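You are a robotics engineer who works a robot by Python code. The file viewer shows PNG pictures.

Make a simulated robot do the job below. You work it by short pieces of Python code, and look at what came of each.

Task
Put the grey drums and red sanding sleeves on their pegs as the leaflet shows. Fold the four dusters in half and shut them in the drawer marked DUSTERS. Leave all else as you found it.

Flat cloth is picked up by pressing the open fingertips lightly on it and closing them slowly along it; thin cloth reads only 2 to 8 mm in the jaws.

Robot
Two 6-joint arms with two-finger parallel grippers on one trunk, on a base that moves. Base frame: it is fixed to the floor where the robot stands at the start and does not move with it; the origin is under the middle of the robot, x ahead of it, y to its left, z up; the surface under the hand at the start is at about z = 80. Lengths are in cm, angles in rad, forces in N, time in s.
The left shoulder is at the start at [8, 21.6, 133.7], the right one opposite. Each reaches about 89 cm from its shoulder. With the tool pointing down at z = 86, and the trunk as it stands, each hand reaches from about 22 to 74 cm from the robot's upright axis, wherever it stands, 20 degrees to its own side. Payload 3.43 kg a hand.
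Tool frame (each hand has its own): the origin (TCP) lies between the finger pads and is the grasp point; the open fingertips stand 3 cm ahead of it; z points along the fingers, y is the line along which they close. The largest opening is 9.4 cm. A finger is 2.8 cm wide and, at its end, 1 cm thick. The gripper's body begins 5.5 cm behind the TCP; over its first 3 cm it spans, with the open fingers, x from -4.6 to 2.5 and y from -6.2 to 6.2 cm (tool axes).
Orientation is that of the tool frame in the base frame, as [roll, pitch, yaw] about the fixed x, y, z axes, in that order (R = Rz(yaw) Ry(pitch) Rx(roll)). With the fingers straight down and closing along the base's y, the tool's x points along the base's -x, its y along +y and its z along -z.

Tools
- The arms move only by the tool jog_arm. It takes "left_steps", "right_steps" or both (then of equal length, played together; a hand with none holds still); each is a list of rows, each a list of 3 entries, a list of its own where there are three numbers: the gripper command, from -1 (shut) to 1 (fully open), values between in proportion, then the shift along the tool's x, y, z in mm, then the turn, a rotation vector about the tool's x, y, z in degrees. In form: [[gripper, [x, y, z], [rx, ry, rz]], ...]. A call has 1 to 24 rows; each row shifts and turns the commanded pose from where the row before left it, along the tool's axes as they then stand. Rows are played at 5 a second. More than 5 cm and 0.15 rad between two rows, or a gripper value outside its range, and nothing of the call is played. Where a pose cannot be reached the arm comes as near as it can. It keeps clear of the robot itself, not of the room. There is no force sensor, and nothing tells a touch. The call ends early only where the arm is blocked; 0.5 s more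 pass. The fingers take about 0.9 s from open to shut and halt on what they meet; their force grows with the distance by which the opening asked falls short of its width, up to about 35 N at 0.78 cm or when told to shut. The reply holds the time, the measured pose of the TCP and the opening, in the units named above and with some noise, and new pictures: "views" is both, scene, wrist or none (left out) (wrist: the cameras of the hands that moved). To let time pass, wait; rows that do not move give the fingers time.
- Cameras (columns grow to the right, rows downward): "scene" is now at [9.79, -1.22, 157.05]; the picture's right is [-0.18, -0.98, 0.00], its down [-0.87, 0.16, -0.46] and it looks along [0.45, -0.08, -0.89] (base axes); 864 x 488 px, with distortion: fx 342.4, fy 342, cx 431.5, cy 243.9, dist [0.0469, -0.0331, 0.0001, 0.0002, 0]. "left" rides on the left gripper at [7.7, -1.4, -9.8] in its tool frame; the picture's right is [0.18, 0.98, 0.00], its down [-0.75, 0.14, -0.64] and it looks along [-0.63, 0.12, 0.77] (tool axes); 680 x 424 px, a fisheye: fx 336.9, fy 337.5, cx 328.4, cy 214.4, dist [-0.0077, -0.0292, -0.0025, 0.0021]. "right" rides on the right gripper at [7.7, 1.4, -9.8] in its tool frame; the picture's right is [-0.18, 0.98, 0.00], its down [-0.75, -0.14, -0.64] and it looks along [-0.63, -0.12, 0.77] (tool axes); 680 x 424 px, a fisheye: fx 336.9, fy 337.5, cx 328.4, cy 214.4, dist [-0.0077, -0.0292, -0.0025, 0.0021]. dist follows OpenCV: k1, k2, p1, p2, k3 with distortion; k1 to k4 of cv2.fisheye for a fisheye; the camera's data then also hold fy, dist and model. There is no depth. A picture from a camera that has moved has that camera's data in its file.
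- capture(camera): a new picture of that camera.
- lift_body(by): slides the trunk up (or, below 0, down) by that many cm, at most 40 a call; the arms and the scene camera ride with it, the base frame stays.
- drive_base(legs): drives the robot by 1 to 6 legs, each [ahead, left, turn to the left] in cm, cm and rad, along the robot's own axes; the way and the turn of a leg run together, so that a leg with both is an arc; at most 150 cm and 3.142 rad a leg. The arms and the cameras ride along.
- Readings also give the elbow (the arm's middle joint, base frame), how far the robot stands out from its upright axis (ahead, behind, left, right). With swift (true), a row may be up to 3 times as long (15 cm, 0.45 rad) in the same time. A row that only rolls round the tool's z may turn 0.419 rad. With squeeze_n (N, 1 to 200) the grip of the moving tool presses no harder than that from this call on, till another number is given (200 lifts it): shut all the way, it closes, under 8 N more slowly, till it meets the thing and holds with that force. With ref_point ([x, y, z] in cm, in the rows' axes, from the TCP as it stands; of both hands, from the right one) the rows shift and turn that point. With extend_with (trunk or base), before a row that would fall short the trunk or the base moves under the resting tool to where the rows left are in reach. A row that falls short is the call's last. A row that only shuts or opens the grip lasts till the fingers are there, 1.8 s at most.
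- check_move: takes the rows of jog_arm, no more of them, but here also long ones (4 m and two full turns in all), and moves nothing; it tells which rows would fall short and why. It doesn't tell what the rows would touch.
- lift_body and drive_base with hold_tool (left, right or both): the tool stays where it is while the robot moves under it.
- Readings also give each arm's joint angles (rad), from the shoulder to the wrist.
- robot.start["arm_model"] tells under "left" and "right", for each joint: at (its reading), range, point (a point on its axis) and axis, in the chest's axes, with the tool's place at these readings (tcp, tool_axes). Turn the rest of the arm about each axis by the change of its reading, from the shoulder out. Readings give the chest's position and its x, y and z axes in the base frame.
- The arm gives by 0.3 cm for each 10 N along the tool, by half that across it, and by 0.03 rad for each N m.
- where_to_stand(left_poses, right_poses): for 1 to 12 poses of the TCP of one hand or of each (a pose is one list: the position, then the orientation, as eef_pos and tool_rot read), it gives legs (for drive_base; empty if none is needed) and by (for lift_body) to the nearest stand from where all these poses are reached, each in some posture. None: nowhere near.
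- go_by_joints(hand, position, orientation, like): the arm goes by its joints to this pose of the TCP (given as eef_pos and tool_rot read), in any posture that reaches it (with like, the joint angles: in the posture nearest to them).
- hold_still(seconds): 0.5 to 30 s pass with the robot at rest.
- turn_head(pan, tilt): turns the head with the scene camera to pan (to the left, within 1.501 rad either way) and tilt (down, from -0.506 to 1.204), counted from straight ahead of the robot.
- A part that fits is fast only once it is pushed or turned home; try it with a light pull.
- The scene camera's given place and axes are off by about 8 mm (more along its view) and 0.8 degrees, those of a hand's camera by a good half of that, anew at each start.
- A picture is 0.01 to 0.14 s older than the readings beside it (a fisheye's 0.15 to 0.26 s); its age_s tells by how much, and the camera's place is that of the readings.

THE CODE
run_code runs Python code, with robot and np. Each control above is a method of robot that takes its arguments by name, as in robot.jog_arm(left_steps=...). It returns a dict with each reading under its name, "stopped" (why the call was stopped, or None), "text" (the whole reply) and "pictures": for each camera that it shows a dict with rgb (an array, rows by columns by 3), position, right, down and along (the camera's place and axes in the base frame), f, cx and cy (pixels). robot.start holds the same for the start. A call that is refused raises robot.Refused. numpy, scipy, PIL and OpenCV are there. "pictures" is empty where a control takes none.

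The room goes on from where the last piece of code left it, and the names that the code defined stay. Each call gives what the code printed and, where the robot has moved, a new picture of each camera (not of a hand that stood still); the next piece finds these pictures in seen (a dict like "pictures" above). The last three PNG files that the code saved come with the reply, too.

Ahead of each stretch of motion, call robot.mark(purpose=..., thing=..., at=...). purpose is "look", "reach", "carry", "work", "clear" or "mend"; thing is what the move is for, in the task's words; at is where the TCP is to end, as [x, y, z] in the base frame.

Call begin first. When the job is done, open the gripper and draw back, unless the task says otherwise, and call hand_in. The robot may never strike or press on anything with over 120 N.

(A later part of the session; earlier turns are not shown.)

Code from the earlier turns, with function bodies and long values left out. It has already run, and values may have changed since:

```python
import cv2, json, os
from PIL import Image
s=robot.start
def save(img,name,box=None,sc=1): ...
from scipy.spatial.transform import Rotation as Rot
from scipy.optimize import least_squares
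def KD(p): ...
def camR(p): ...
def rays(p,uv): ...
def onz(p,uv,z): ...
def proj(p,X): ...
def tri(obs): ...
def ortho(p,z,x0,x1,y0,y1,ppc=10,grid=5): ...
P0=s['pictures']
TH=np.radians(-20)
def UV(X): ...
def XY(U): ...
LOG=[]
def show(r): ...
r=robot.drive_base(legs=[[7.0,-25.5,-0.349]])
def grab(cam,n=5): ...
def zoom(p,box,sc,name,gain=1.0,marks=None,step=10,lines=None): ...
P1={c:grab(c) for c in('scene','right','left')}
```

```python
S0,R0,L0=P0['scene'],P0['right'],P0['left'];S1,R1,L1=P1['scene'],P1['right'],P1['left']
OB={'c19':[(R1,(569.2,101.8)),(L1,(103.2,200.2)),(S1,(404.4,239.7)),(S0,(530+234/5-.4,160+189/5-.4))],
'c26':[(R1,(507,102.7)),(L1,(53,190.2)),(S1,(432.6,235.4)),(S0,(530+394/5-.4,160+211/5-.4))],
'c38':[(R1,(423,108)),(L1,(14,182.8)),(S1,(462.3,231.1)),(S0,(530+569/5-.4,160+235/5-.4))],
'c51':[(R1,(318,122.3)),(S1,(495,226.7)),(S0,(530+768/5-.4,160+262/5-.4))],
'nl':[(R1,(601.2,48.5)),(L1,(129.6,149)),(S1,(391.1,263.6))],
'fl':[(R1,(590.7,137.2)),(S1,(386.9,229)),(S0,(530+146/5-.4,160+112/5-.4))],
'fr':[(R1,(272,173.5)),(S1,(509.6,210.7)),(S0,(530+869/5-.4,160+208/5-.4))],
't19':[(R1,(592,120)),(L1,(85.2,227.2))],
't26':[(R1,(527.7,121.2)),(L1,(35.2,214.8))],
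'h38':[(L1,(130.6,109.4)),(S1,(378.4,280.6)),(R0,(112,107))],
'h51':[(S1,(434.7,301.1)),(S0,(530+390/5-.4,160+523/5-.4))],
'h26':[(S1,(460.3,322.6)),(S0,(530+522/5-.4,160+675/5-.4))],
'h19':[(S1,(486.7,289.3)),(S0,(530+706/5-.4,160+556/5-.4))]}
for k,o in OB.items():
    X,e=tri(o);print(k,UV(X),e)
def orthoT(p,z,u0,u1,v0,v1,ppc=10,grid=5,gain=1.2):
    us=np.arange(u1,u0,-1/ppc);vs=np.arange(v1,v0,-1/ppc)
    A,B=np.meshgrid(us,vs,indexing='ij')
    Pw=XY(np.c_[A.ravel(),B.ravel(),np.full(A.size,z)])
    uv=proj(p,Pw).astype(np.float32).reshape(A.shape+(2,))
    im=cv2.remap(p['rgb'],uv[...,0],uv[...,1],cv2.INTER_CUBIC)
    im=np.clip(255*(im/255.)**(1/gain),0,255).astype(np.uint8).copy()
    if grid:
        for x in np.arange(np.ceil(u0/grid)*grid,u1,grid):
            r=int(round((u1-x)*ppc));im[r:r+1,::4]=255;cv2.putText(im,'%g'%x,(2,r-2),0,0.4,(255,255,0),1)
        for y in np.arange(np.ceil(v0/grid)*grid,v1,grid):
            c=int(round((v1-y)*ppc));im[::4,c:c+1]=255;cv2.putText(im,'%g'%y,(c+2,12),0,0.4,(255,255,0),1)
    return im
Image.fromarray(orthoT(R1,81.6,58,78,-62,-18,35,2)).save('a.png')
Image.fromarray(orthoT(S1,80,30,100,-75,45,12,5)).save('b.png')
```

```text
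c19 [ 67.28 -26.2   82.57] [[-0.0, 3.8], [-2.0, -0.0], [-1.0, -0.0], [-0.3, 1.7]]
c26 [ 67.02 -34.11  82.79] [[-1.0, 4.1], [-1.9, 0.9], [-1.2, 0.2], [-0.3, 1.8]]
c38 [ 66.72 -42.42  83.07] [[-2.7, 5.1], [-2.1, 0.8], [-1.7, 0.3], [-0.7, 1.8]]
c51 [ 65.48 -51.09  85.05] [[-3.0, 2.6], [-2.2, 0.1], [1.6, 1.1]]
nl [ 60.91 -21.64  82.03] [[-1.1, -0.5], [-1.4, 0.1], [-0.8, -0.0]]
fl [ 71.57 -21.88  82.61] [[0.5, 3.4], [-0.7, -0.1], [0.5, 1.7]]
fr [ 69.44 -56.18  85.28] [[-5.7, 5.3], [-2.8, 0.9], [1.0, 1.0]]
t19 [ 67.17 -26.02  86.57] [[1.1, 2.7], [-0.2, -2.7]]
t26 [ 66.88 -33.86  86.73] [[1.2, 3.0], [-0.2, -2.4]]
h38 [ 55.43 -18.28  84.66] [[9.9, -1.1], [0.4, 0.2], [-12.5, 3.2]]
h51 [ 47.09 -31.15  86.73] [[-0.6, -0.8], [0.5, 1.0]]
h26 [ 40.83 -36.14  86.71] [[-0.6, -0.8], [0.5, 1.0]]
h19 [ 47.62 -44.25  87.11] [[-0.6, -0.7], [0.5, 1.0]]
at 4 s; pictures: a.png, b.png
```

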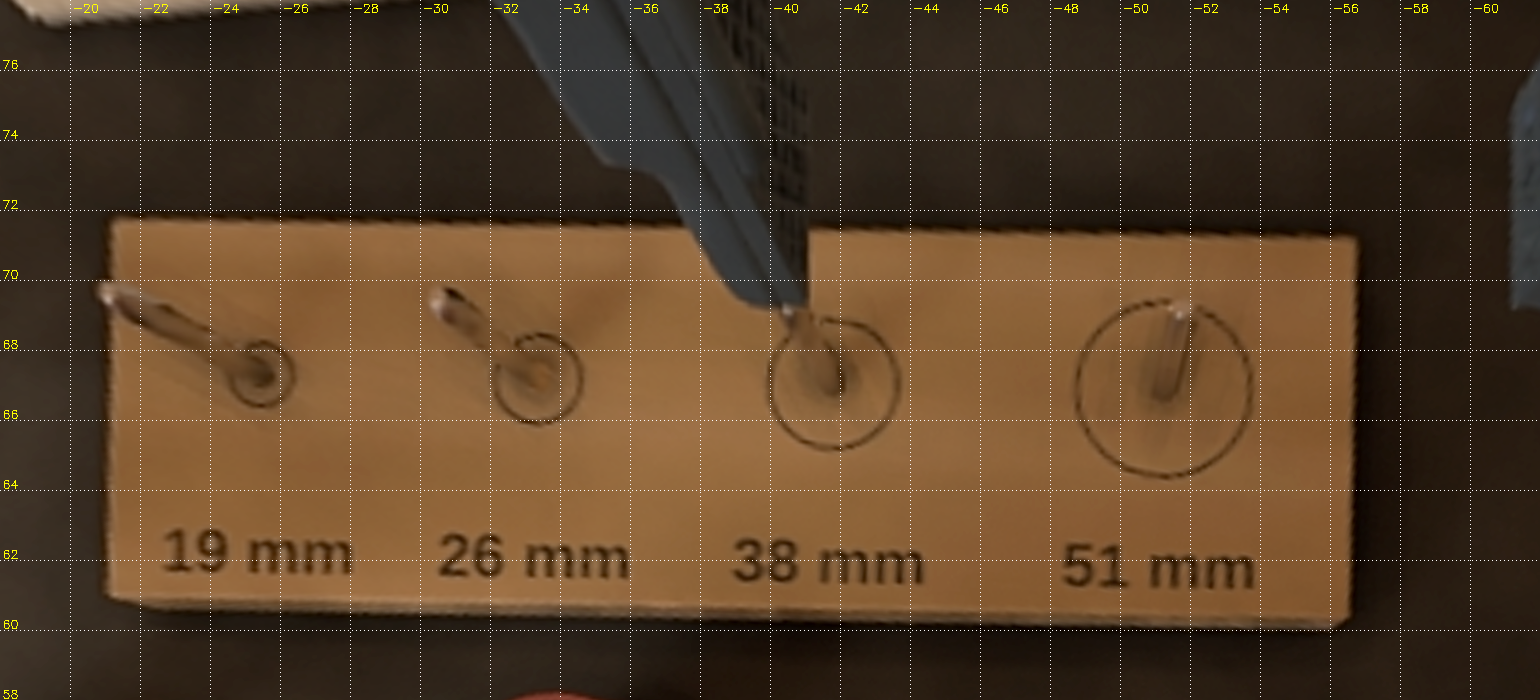

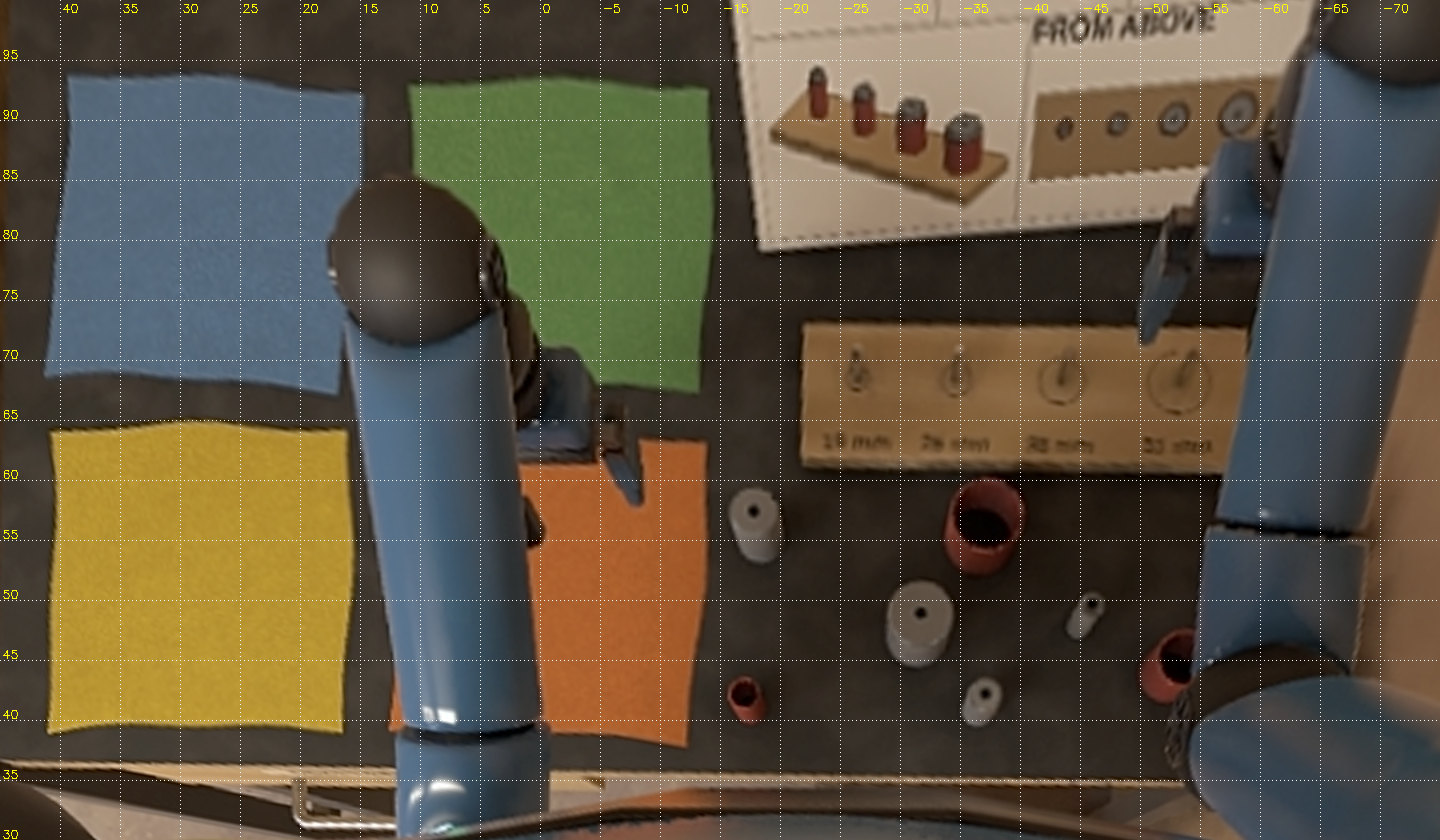

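```python
def pose(r,h):
    return np.array(r[h+'_eef_pos'],float),Rot.from_euler('xyz',r[h+'_tool_rot']).as_matrix()
for rr,PP in((s,P0),(LOG[-1],P1)):
  for h in('right','left'):
    t,R=pose(rr,h);p=PP[h]
    np.set_printoptions(precision=4)
    print(h,R.T@(p['position']-t),(R.T@camR(p)).T.ravel())
np.set_printoptions(precision=2)
t,R=pose(LOG[-1],'right')
pts=np.array([[x,y,z] for y in(-4.705,4.705) for x,z in((-1.4,3),(0,3),(1.4,3),(0,0),(1.4,0),(-1.4,0))])
uv=proj(R1,pts@R.T+t);print(uv)
zoom(R1,(120,150,280,350),6,'a.png',1.8,uv)
zoom(R1,(410,115,570,325),6,'b.png',1.8,uv);
```

```text
right [ 7.8107  1.4896 -9.8231] [-0.1842  0.9829  0.0005 -0.7529 -0.1408 -0.6429 -0.6319 -0.1188  0.7659]
left [ 7.8276 -1.4869 -9.8024] [ 0.1878  0.9822  0.0017 -0.7532  0.1451 -0.6415 -0.6304  0.1192  0.7671]
right [ 7.6336  1.3517 -9.6932] [-0.185   0.9827 -0.0007 -0.754  -0.1424 -0.6412 -0.6303 -0.1181  0.7673]
left [ 7.6169 -1.6567 -9.8027] [ 0.1828  0.9832 -0.0001 -0.7546  0.1403 -0.641  -0.6302  0.1172  0.7676]
[[241.01 204.9 ]
 [231.24 181.85]
 [220.94 156.7 ]
 [214.95 224.47]
 [201.2  197.09]
 [227.69 248.72]
 [435.1  175.47]
 [434.9  149.44]
 [434.16 120.93]
 [455.15 189.08]
 [456.5  156.82]
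 [453.32 217.38]]
at 4 s; pictures: a.png, b.png
```

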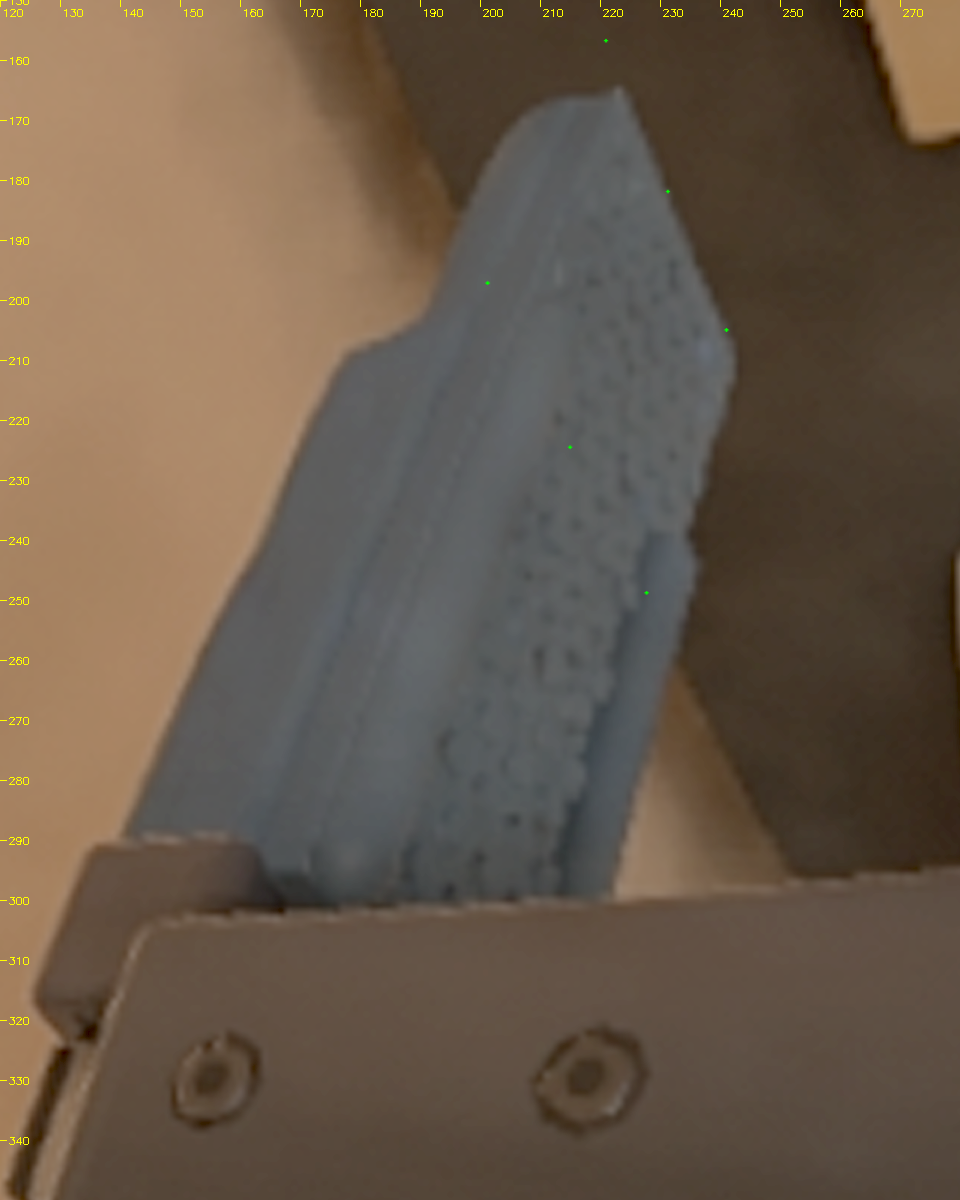

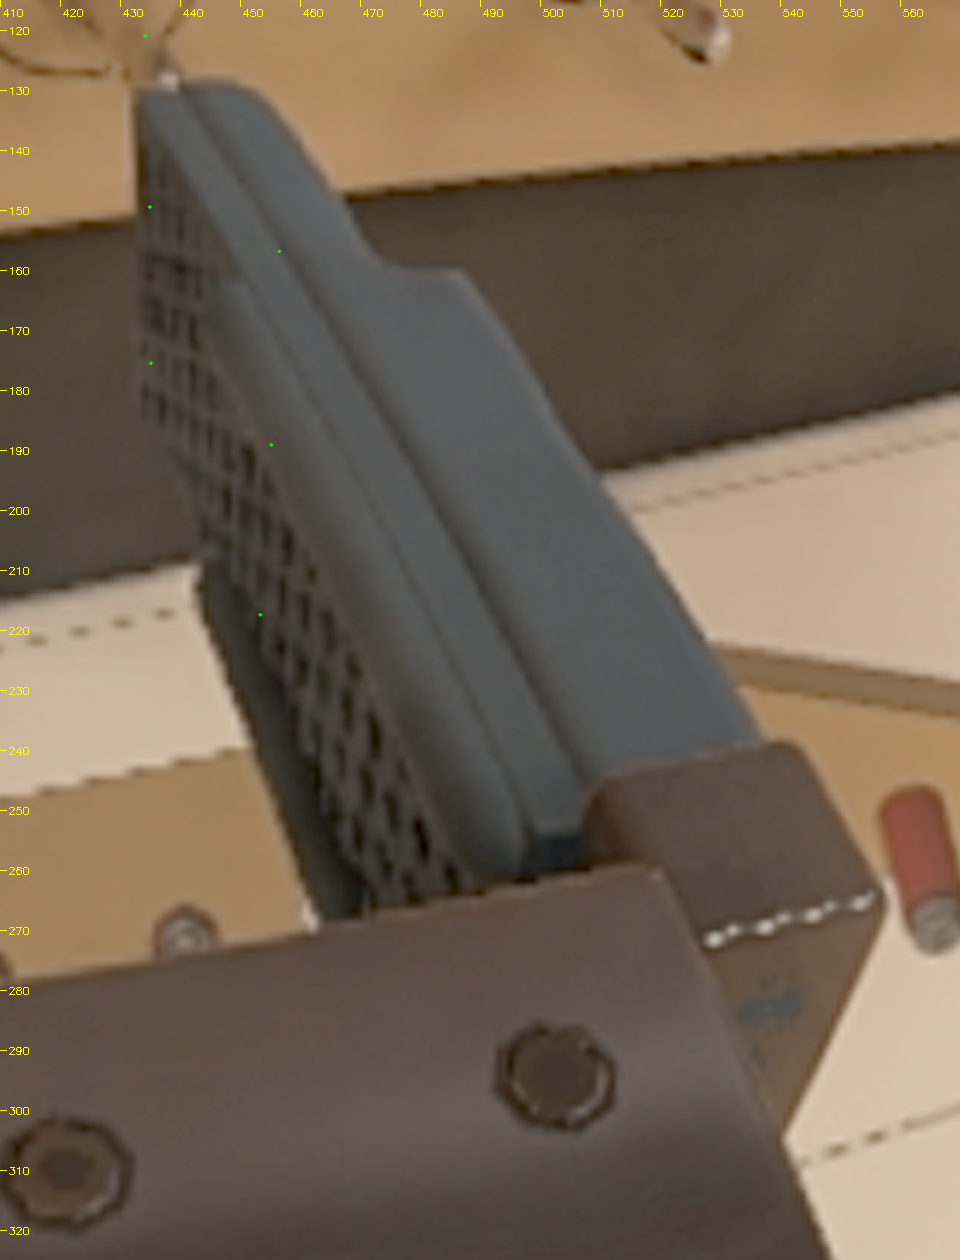

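```python
from scipy.spatial.transform import Slerp
RZT=Rot.from_euler('z',TH).as_matrix()
def Rdown(yaw=0,tilt=0,side=0):
    # orientation in the base frame; yaw (deg) from the bench's depth axis, tilt: fingers lean to the hand's front
    return Rot.from_euler('z',TH+np.radians(yaw)).as_matrix()@Rot.from_euler('x',np.radians(side)).as_matrix()@Rot.from_euler('y',-np.radians(tilt)).as_matrix()@np.diag([-1.,1,-1])
MS={'right':[],'left':[]}
def addmount(rr,h,p):
    t,R=pose(rr,h);MS[h].append((R.T@(p['position']-t),R.T@camR(p)))
for rr,PP in((s,P0),(LOG[-1],P1)):
    for h in MS: addmount(rr,h,PP[h])
def mount(h):
    return np.mean([m[0] for m in MS[h]],0),Rot.from_matrix([m[1] for m in MS[h]]).mean().as_matrix()
MT={h:mount(h) for h in MS}
def tcpc(p,h):
    mt,mR=MT[h];R=camR(p)@mR.T;return p['position']-R@mt,R
CMD={h:list(tcpc(P1[h],h))+[1.0] for h in MS}
def G(gap): return float(np.clip(gap/9.42*2-1,-1,1))
def dense(h,wps,rad):
    # wps: list of (pos in bench frame, R or None)
    P=[CMD[h][0]];Rs=[CMD[h][1]]
    for w in wps:
        P.append(XY(w[0]));Rs.append(Rs[-1] if w[1] is None else w[1])
    P=np.array(P);n=len(P);pts=[P[0]];par=[0.]
    for i in range(1,n):
        if i<n-1:
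            l0=np.linalg.norm(P[i]-P[i-1])+1e-9;l1=np.linalg.norm(P[i+1]-P[i])+1e-9
            rr=rad[i-1] if hasattr(rad,'__len__') else rad
            f0=min(rr/l0,.5 if i>1 else .9);f1=min(rr/l1,.5 if i<n-2 else .9)
            a=P[i]+(P[i-1]-P[i])*f0;b=P[i]+(P[i+1]-P[i])*f1
            p0,q0=pts[-1],par[-1]
            for t in np.linspace(0,1,20)[1:]: pts.append(p0+(a-p0)*t);par.append(q0+(i-f0-q0)*t)
            for t in np.linspace(0,1,20)[1:]: pts.append((1-t)**2*a+2*t*(1-t)*P[i]+t*t*b);par.append(i-f0+(f0+f1)*t)
        else:
            p0,q0=pts[-1],par[-1]
            for t in np.linspace(0,1,20)[1:]: pts.append(p0+(P[i]-p0)*t);par.append(q0+(i-q0)*t)
    pts=np.array(pts);par=np.clip(par,0,n-1);sl=Slerp(np.arange(n),Rot.from_matrix(Rs));RR=sl(par)
    ds=np.maximum(np.linalg.norm(np.diff(pts,axis=0),axis=1),(RR[:-1].inv()*RR[1:]).magnitude()*33)+1e-9
    return pts,par,sl,np.r_[0,np.cumsum(ds)]
def prof(L,v,acc,n=None):
    if n is None:
        n=1
        while sum(min(v,acc*(i+.7),acc*(n-i-.3)) for i in range(n))<L: n+=1
    w=np.array([min(v,acc*(i+.7),acc*(n-i-.3)) for i in range(n)]);return np.cumsum(w)/w.sum()
def plan(h,wps,grip=None,v=4.2,acc=1.5,rad=4,n=None,gwin=(0,0.01)):
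    pts,par,sl,S=dense(h,wps,rad);f=prof(S[-1],v,acc,n);out=[]
    g0=CMD[h][2];g1=g0 if grip is None else grip
    for fi in f:
        x=fi*S[-1];p=np.array([np.interp(x,S,pts[:,k]) for k in range(3)]);R=sl(np.clip(np.interp(x,S,par),0,par[-1])).as_matrix()
        a=np.clip((fi-gwin[0])/(gwin[1]-gwin[0]),0,1);out.append([p,R,g0+(g1-g0)*a])
    return out
def torows(h,seq,start=None):
    p0,R0_,_=start or CMD[h];rows=[]
    for p,R,g in seq:
        rows.append([round(float(g),4),(R0_.T@(p-p0)*10).round(3).tolist(),np.degrees(Rot.from_matrix(R0_.T@R).as_rotvec()).round(4).tolist()]);p0,R0_=p,R
    return rows
def hold(h,n=1,grip=None,after=None):
    p,R,g=(after[-1] if after else CMD[h]);return [[p,R,g if grip is None else grip] for i in range(n)]
def play(right=None,left=None,quiet=False,**kw):
    sq={k:v for k,v in(('right',right),('left',left)) if v}
    n=max(len(v) for v in sq.values())
    for k in sq: sq[k]=sq[k]+[sq[k][-1]]*(n-len(sq[k]))
    for i in range(0,n,24):
        a={k+'_steps':torows(k,v[i:i+24]) for k,v in sq.items()}
        r=robot.jog_arm(**a,**kw);LOG.append(r)
        for k,v in sq.items(): CMD[k]=list(v[i:i+24][-1])
        if r['stopped']: print('STOPPED',r['text']);break
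    if not quiet:
        for k in sq:
            t,R=pose(r,k);print('t=%.1f'%r['time_s'],k,'at',UV(t),'cmd',UV(CMD[k][0]),'rot err',np.degrees(Rot.from_matrix(R@CMD[k][1].T).as_rotvec()),'gap',r[k+'_finger_gap'],'q',r[k+'_joint angles'])
    return r
def check(right=None,left=None):
    a={k+'_steps':torows(k,v[:24]) for k,v in(('right',right),('left',left)) if v}
    print(robot.check_move(**a)['text'])
def mark(purpose,thing,U): robot.mark(purpose=purpose,thing=thing,at=XY(U).round(1).tolist())
for h in CMD: print(h,UV(CMD[h][0]),MT[h][0])
tgt=[47.4,-31.0,92.5]
seq=plan('right',[([52,-36,96],Rdown()),(tgt,Rdown())],G(7.4),rad=6)
check(seq)
mark('reach','grey drum 51 mm',tgt)
r=play(seq)
V={'R1':R1};V['h51']=grab('right');addmount(r,'right',V['h51'])
print(UV(tcpc(V['h51'],'right')[0]))
zoom(V['h51'],(0,0,680,424),2,'a.png',1.4,step=40);
```

```text
right [ 62.61 -49.46  99.19] [ 7.72  1.42 -9.76]
left [52.95 -4.19 96.63] [ 7.72 -1.57 -9.8 ]
every row is in reach
t=6.4 right at [ 47.47 -30.54  92.57] cmd [ 47.4 -31.   92.5] rot err [-0.07  0.09 -0.14] gap 7.38 q [-0.503, -0.091, 0.0, 1.958, 0.0, -1.868, 0.503]
[ 47.38 -30.64  92.57]
at 6 s; pictures: scene, right, a.png
```

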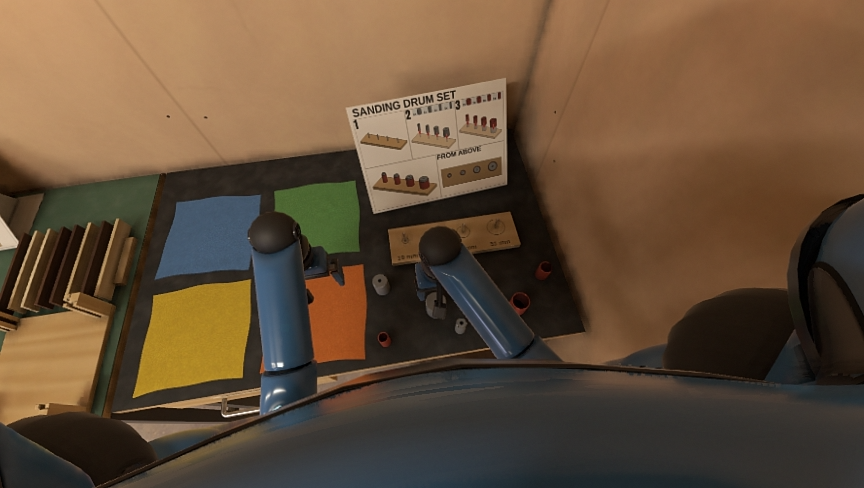

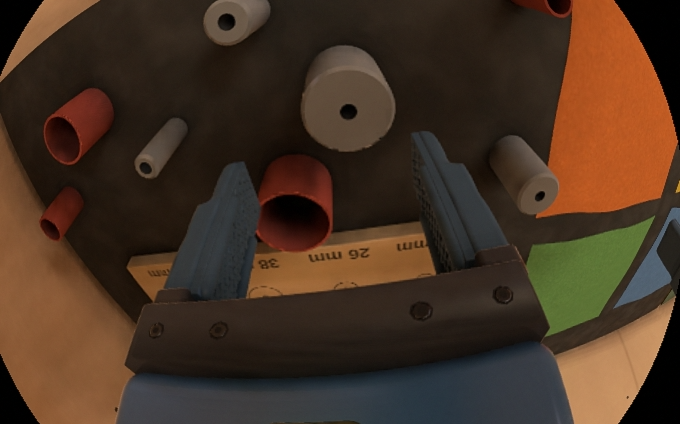

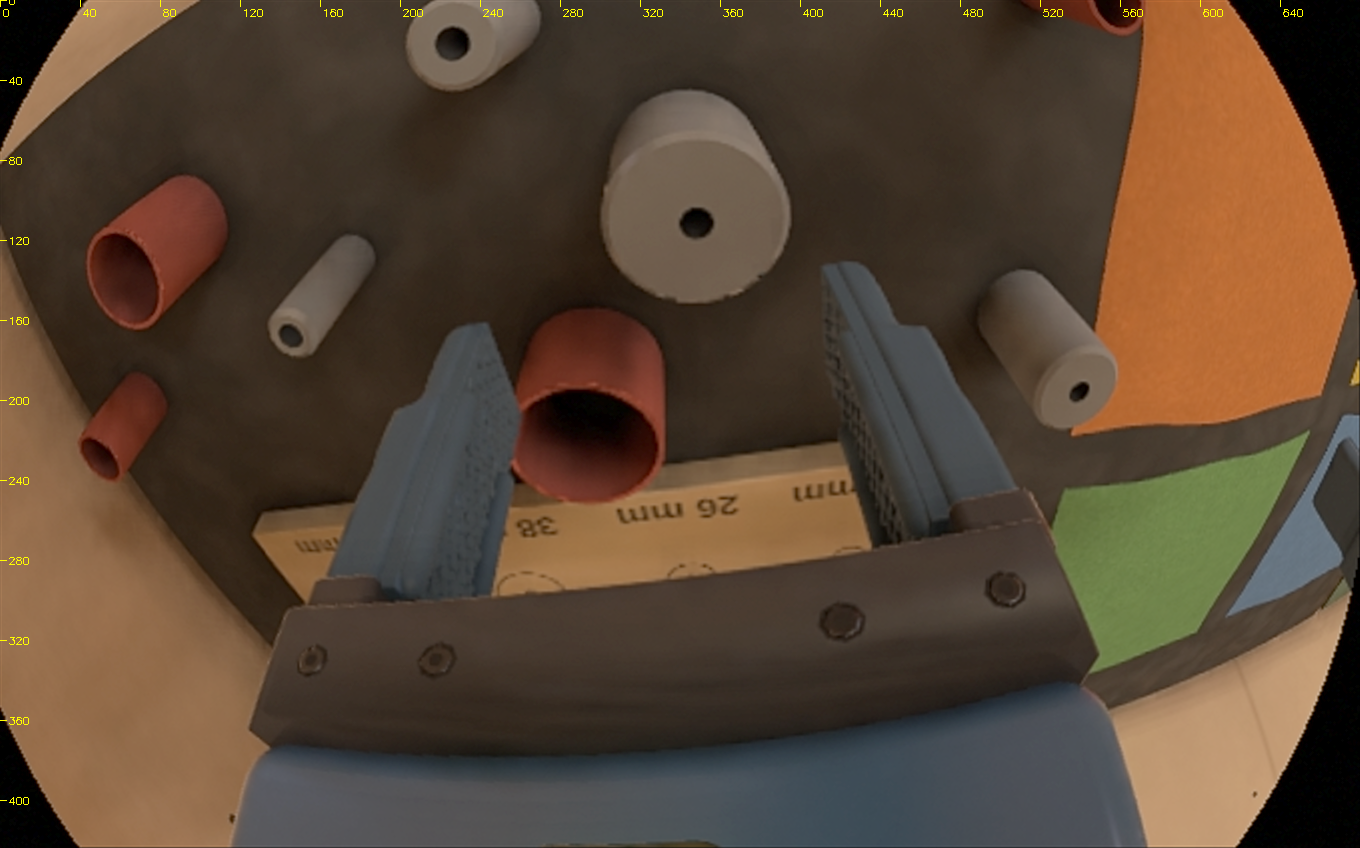

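```python
from scipy.spatial import ConvexHull
from scipy.ndimage import map_coordinates, gaussian_filter1d
def adj(p,d):
    # camera with a small correction: shift (bench axes), turn (deg, bench axes)
    q=dict(p);Rm=Rot.from_rotvec(np.radians(RZT@d[3:6])).as_matrix()@camR(p)
    q['position']=p['position']+RZT@d[:3];q['right'],q['down'],q['along']=Rm.T;return q
def pU(p,U): return proj(p,XY(U))
def sample(p,uv):
    if 'fl' not in p: p['fl']=p['rgb'].astype(np.float32)
    return np.stack([map_coordinates(p['fl'][...,c],[uv[...,1],uv[...,0]],order=1,mode='nearest') for c in range(3)],-1)
def findedge(p,uv,nrm,w=4,ridge=False,minc=4):
    ts=np.arange(-w-2,w+2.01,.25);tg=np.c_[-nrm[:,1],nrm[:,0]]
    prof_=np.mean([sample(p,uv[:,None]+nrm[:,None]*ts[None,:,None]+tg[:,None]*k) for k in(-.7,0,.7)],0)
    if ridge: g=gaussian_filter1d(prof_.mean(-1),3.2,axis=1,order=2)*16*2
    else: g=np.linalg.norm(gaussian_filter1d(prof_,2.4,axis=1,order=1),axis=-1)*4
    gw=g*np.exp(-.5*(ts/(w*1.2))**2);gw[:,np.abs(ts)>w]=0
    i=np.clip(gw.argmax(1),2,len(ts)-3);ar=np.arange(len(uv))
    for k in range(2): i=np.clip(i+np.argmax(np.c_[g[ar,i-1],g[ar,i],g[ar,i+1]],1)-1,2,len(ts)-3)
    a,b,c=g[ar,i-1],g[ar,i],g[ar,i+1];o=np.clip(.5*(a-c)/(a-2*b+c-1e-9),-1,1)
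    t=ts[i]+o*.25;ok=(b>minc)&(np.abs(t)<w)&(uv[:,0]>3)&(uv[:,0]<p['rgb'].shape[1]-4)&(uv[:,1]>3)&(uv[:,1]<p['rgb'].shape[0]-4)
    return uv+nrm*t[:,None],ok
def cylpts(c,L,ax=(0,0)):
    # L rows: angle, radial, height ; c = bottom centre
    Q=np.c_[L[:,1]*np.cos(L[:,0]),L[:,1]*np.sin(L[:,0]),L[:,2]]
    if ax[0] or ax[1]: Q=Rot.from_rotvec(np.radians([ax[0],ax[1],0])).apply(Q)
    return Q+c
def silh(p,c,R,H,ch,ax=(0,0)):
    # returns (angle, chamfer flag, top flag) samples along the outline, and normals
    an=np.linspace(0,2*np.pi,120,endpoint=False)
    K=np.array([(a,f,t) for f,t in((0,0),(0,1),(1,0),(1,1)) for a in an]) if ch>0 else np.array([(a,0,t) for t in(0,1) for a in an])
    X=XY(cylpts(c,KL(K,R,H,ch),ax));d=X-p['position'];m=d.mean(0);m/=np.linalg.norm(m)
    e1=np.cross(m,[.3,.5,.1]);e1/=np.linalg.norm(e1);e2=np.cross(m,e1);g=np.c_[d@e1,d@e2]/(d@m)[:,None]
    hv=ConvexHull(g).vertices;out=[];nx=[]
    for i,j in zip(hv,np.roll(hv,-1)):
        a,b=K[i],K[j].copy();b[0]=a[0]+(b[0]-a[0]+np.pi)%(2*np.pi)-np.pi
        n=max(1,int(np.linalg.norm(g[i]-g[j])*340/2.5))
        for t in (np.arange(n)+.5)/n: out.append(a+(b-a)*t);nx.append(a+(b-a)*(t+.01))
    out=np.array(out);u0=pU(p,cylpts(c,KL(out,R,H,ch),ax));u1=pU(p,cylpts(c,KL(np.array(nx),R,H,ch),ax))
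    tg=u1-u0;tg/=np.linalg.norm(tg,axis=1,keepdims=True)+1e-12
    return out,u0,np.c_[tg[:,1],-tg[:,0]]
def KL(K,R,H,ch): return np.c_[K[:,0],R-K[:,1]*ch,K[:,2]*H+(1-2*K[:,2])*ch*(1-K[:,1])]
def ring(p,c,R,z,n=40,ax=(0,0)):
    an=np.linspace(0,2*np.pi,n,endpoint=False);L=np.c_[an,np.full(n,R),np.full(n,z)]
    u0=pU(p,cylpts(c,L,ax));u1=pU(p,cylpts(c,L+[.01,0,0],ax));tg=u1-u0;tg/=np.linalg.norm(tg,axis=1,keepdims=True)
    return an,u0,np.c_[tg[:,1],-tg[:,0]]
def fitcyl(p,x0,free,mask=None,ws=(8,4,2.5,2),prior=None,top=True,verbose=True):
    # x: u,v,z,R,H,ch,rb,ax,ay
    x=np.array(x0,float);free=list(free)
    for w in ws:
        K,u0,n0=silh(p,x[:3],x[3],x[4],x[5],x[7:9]);e0,ok0=findedge(p,u0,n0,w)
        an,u1,n1=ring(p,x[:3],x[6],x[4],40,x[7:9]);e1,ok1=findedge(p,u1,n1,min(w,4))
        if not top: ok1[:]=False
        if mask is not None: ok0&=mask(u0);ok1&=mask(u1)
        def res(y):
            z=x.copy();z[free]=y
            a=((pU(p,cylpts(z[:3],KL(K,z[3],z[4],z[5]),z[7:9]))-e0)*n0).sum(1)[ok0]
            b=((pU(p,cylpts(z[:3],np.c_[an,np.full(len(an),z[6]),np.full(len(an),z[4])],z[7:9]))-e1)*n1).sum(1)[ok1]
            c=[(z[k]-m)/sg*.5 for k,(m,sg) in (prior or {}).items()]
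            return np.r_[a,b,c]
        o=least_squares(res,x[free],loss='cauchy',f_scale=max(.4,w/5),diff_step=1e-6);x[free]=o.x
    if verbose: print(np.round(x,3).tolist(),'n',ok0.sum(),ok1.sum(),'med',np.median(np.abs(o.fun)).round(2))
    return x
def cyllines(p,x):
    K,u0,n0=silh(p,x[:3],x[3],x[4],x[5],x[7:9]);an,u1,n1=ring(p,x[:3],x[6],x[4],40,x[7:9])
    return [np.r_[u0,u0[:1]],np.r_[u1,u1[:1]]]
p=V['h51'];ls=[];PART={}
for k,uv,R,H,ch,rb in(('d51',(348,111),2.55,6.4,.2,.43),('d38',(539.5,195.5),1.9,6.4,.2,.43),('d26',(226,22),1.3,6.4,.2,.43),('d19',(145.3,167.5),.95,6.4,.2,.43),
     ('s51',(294,222),2.85,5.1,0,2.62),('s38',(62.5,140),2.2,5.1,0,2.0),('s26',(50,229),1.6,5.1,0,1.4)):
    c=UV(onz(p,[uv],79.9+H)[0]);c[2]=79.9
    print(k,end=' ');x=fitcyl(p,[*c,R,H,ch,rb,0,0],[0,1,3,4,6]);PART[k]=x;ls+=cyllines(p,x)
zoom(p,(20,0,400,260),4,'a.png',1.4,step=20,lines=ls);zoom(p,(400,60,600,240),4,'b.png',1.4,step=20,lines=ls);
```

```text
d51 [46.61, -29.467, 79.9, 2.53, 5.796, 0.2, 0.45, 0.0, 0.0] n 141 40 med 0.13
d38 [54.384, -16.741, 79.9, 1.87, 5.897, 0.2, 0.438, 0.0, 0.0] n 150 40 med 0.14
d26 [40.444, -34.42, 79.9, 1.288, 5.779, 0.2, 0.452, 0.0, 0.0] n 95 40 med 0.08
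d19 [47.286, -42.56, 79.9, 0.932, 5.902, 0.2, 0.452, 0.0, 0.0] n 156 40 med 0.12
s51 [54.504, -34.613, 79.9, 2.819, 4.871, 0.0, 2.591, 0.0, 0.0] n 129 32 med 0.2
s38 [43.396, -49.869, 79.9, 2.16, 4.954, 0.0, 2.157, 0.0, 0.0] n 154 39 med 0.09
s26 [50.858, -58.882, 79.9, 1.549, 4.908, 0.0, 1.348, 0.0, 0.0] n 149 40 med 0.15
at 6 s; pictures: a.png, b.png
```

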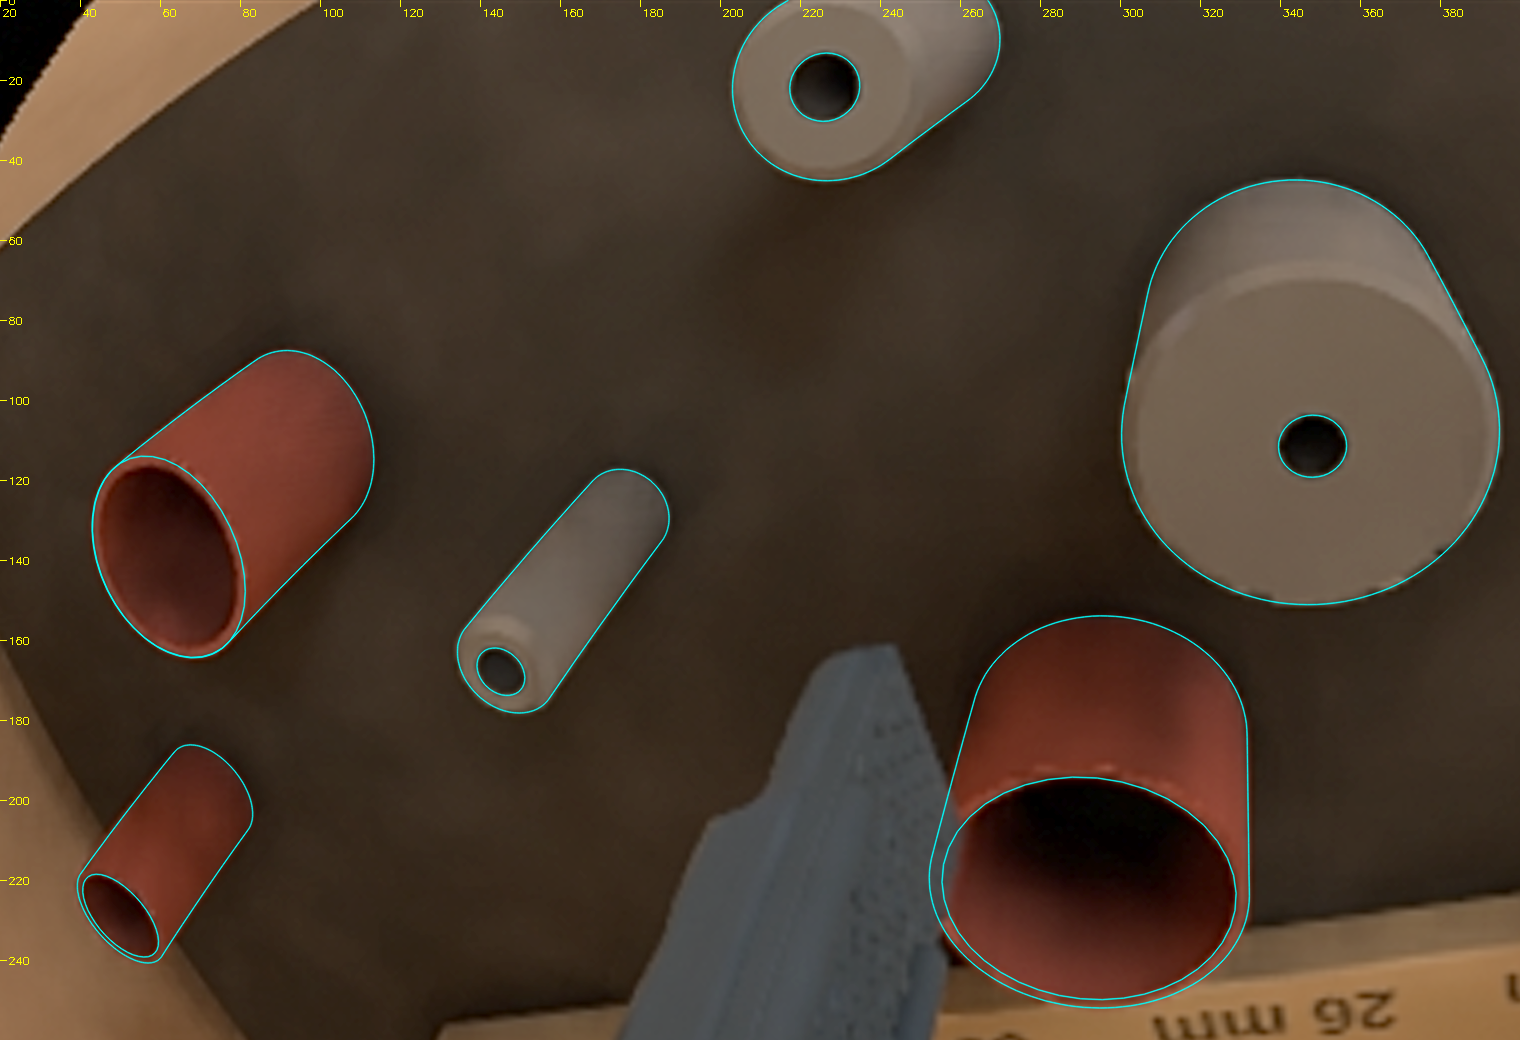

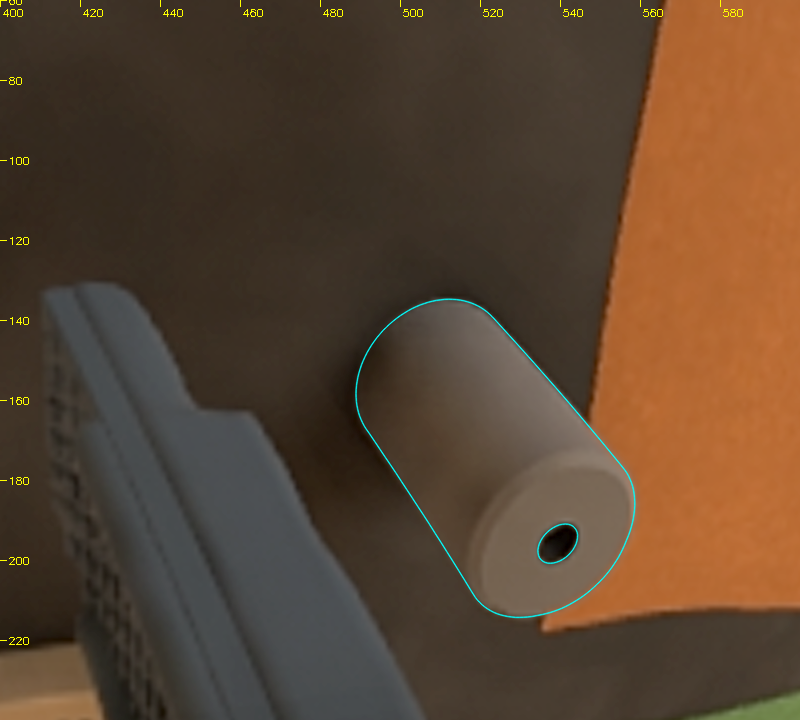

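```python
def toolcam(h,p):
    q=dict(p);mt,mR=MT[h];q['position']=mt.copy();q['right'],q['down'],q['along']=mR.T;return q
tc=toolcam('right',R1)
obs=[((1,-4.705),(223.2,164.5)),((-1,-4.705),(242,207)),((1,4.705),(432.7,130)),((-1,4.705),(433,180)),((1,-3.69),(243.3,161.2)),((1,3.69),(410.6,132))]
def res(y):
    return np.concatenate([proj(tc,np.array([a*y[3],b,3])+y[:3])[0]-uv for (a,b),uv in obs])
o=least_squares(res,[0,0,0,1.3]);print(o.x,o.fun)
# board model from R1 : x = u,v,z of circle 19, yaw, offsets of 3 circles, edges, camera tilt
RAD=np.array([.95,1.3,1.9,2.55])
def bpts(b,Lb):
    Q=Rot.from_euler('z',np.radians(b[3])).apply(np.c_[Lb,np.zeros(len(Lb))]);return Q+b[:3]
def bmodel(b,rs=None):
    # b: u,v,z,yaw, o26,o38,o51, near,far,left,right, dr
    L=[];N=[];T=[]
    for i,(o_,R) in enumerate(zip([0,*b[4:7]],RAD)):
        an=np.linspace(0,2*np.pi,int(20+R*20),endpoint=False);n=np.c_[np.cos(an),np.sin(an)]
        L.append([0,o_]+n*(R+b[11]));N.append(n);T+=[i]*len(an)
    t=np.linspace(.02,.98,90);vv=b[9]+(b[10]-b[9])*t
    L.append(np.c_[np.full(90,b[7]),vv]);N.append(np.tile([1.,0],(90,1)));T+=[4]*90
    L.append(np.c_[np.full(90,b[8]),vv]);N.append(np.tile([1.,0],(90,1)));T+=[5]*90
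    t=np.linspace(.04,.96,30);uu=b[7]+(b[8]-b[7])*t
    L.append(np.c_[uu,np.full(30,b[9])]);N.append(np.tile([0,1.],(30,1)));T+=[6]*30
    L.append(np.c_[uu,np.full(30,b[10])]);N.append(np.tile([0,1.],(30,1)));T+=[7]*30
    return np.concatenate(L),np.concatenate(N),np.array(T)
def bmeas(p,b,w):
    L,N,T=bmodel(b);u0=pU(p,bpts(b,L));u1=pU(p,bpts(b,L+.01*np.c_[-N[:,1],N[:,0]]));tg=u1-u0;tg/=np.linalg.norm(tg,axis=1,keepdims=True);n=np.c_[tg[:,1],-tg[:,0]]
    e,ok=findedge(p,u0,n,w,minc=2);e2,ok2=findedge(p,u0,n,w,ridge=True,minc=3)
    c=T<4;e[c]=e2[c];ok[c]=ok2[c];return u0,n,e,ok,T
b=np.array([67.35,-25.45,81.6,-.8,-7.9,-16.35,-25.8,-6.35,4.45,4.35,-31.25,0])
dc=np.zeros(6)
for w in(3,2,1.5):
    u0,n,e,ok,T=bmeas(adj(R1,dc),b,w)
    def res(y):
        bb=np.r_[y[:11],0];d=np.r_[0,0,0,y[11:13],0]
        return ((pU(adj(R1,d),bpts(bb,bmodel(bb)[0]))-e)*n).sum(1)[ok]
    o=least_squares(res,np.r_[b[:11],dc[3:5]],loss='cauchy',f_scale=.3);b=np.r_[o.x[:11],0];dc[3:5]=o.x[11:]
    print(np.round(b,3).tolist(),dc,[round(float(np.median(o.fun[T[ok]==k])),2) for k in range(8)],np.median(np.abs(o.fun)))
BOARD=b.copy()
zoom(R1,(230,20,620,190),4,'b.png',1.3,step=20,marks=bmeas(adj(R1,dc),b,1.5)[0]);
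```

```text
[-0.27 -0.   -0.02  1.3 ] [ 0.12 -0.01 -0.35  1.01  0.06 -0.05  0.51 -0.76  0.3  -0.9  -0.63  0.77]
[67.629, -24.394, 80.626, -1.058, -8.248, -17.018, -26.78, -6.665, 4.532, 4.484, -32.37, 0.0] [0.   0.   0.   0.35 0.29 0.  ] [-0.24, -0.17, -0.08, 0.1, 0.0, 0.02, 0.01, -0.01] 0.11517699776596177
[67.645, -24.416, 80.657, -1.057, -8.24, -17.002, -26.758, -6.661, 4.532, 4.484, -32.343, 0.0] [0.   0.   0.   0.35 0.24 0.  ] [-0.25, -0.16, -0.07, 0.11, -0.0, 0.02, -0.0, 0.0] 0.1123696318624858
[67.653, -24.414, 80.662, -1.058, -8.24, -17.003, -26.758, -6.661, 4.533, 4.483, -32.343, 0.0] [0.   0.   0.   0.35 0.22 0.  ] [-0.25, -0.16, -0.07, 0.11, -0.0, 0.02, -0.0, 0.0] 0.11186083105152492
at 6 s; pictures: b.png
```

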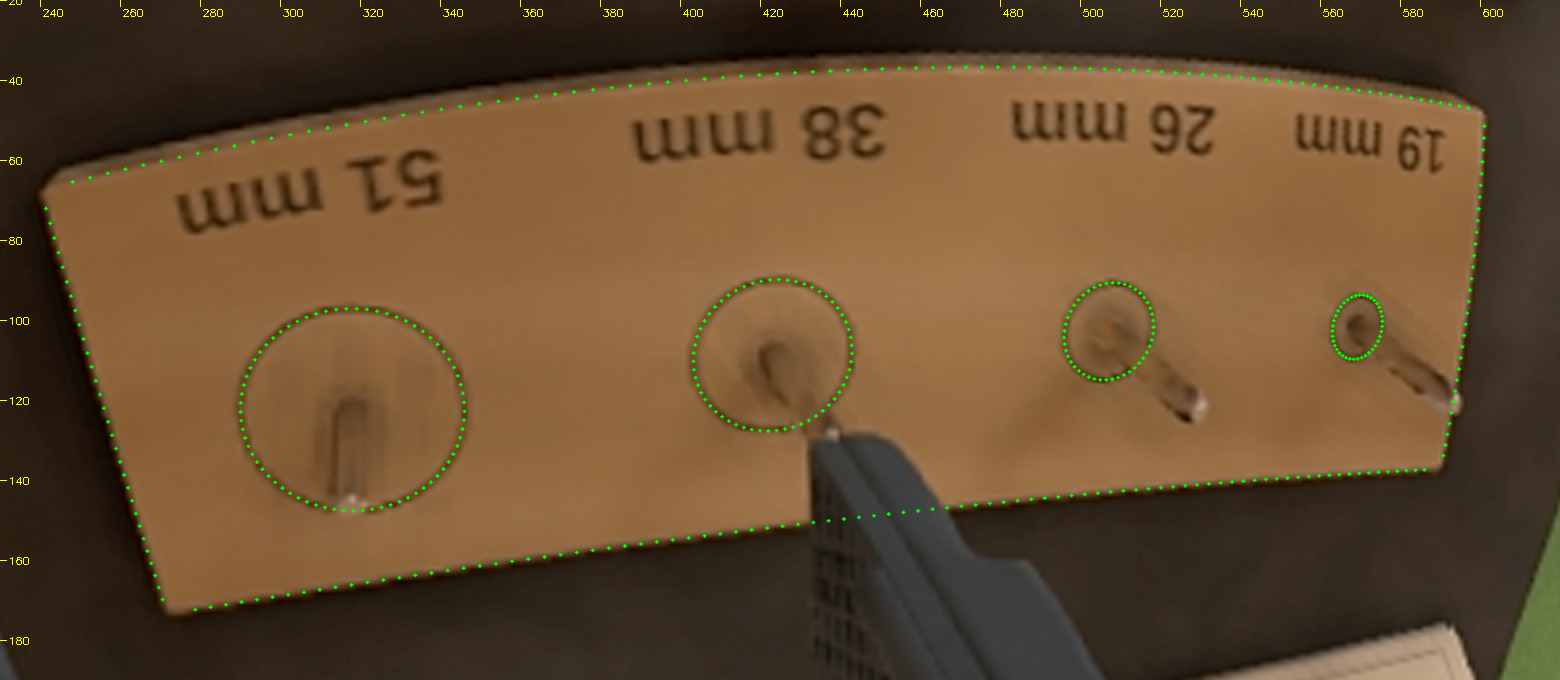

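```python
OFF={'right':np.array([-.27,0,0])}
def sync(h,p):
    t,R=tcpc(p,h);CMD[h][0]=t;CMD[h][1]=R
sync('right',V['h51'])
g=[46.42,-29.47,84.8]
mark('reach','grey drum 51 mm',g)
seq=plan('right',[([g[0],g[1],89.8],Rdown()),(g,Rdown())],v=3,rad=2)
r=play(seq+hold('right',1,-1,seq),squeeze_n=20)
V['g51']=grab('right',3);addmount(r,'right',V['g51']);print(UV(tcpc(V['g51'],'right')[0]))
if 4.6<r['right_finger_gap']<5.3:
    t=[66.8,-50.9,91.9]
    mark('carry','grey drum 51 mm',[66.8,-50.9,86.3])
    seq=plan('right',[([g[0],g[1],94],None),([t[0]-1,t[1]+1,94],None),(t,None)],rad=[5,3])
    r=play(seq)
    V['p51']=grab('right');addmount(r,'right',V['p51']);print(UV(tcpc(V['p51'],'right')[0]))
    zoom(V['p51'],(140,0,620,320),3,'b.png',1.4,step=20)
zoom(V['g51'],(140,0,620,320),3,'a.png',1.4,step=20);
```

```text
t=9.9 right at [ 46.37 -29.65  84.7 ] cmd [ 46.42 -29.47  84.8 ] rot err [0.12 0.08 0.31] gap 5.06 q [-0.545, -0.113, 0.0, 1.735, 0.002, -1.623, 0.538]
[ 46.35 -29.55  84.69]
t=12.8 right at [ 66.81 -50.97  91.97] cmd [ 66.8 -50.9  91.9] rot err [0.01 0.12 0.31] gap 5.06 q [0.105, 0.344, 0.0, 1.396, 0.0, -1.742, -0.112]
[ 66.79 -50.84  91.95]
at 13 s; pictures: scene, right, b.png, a.png
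```

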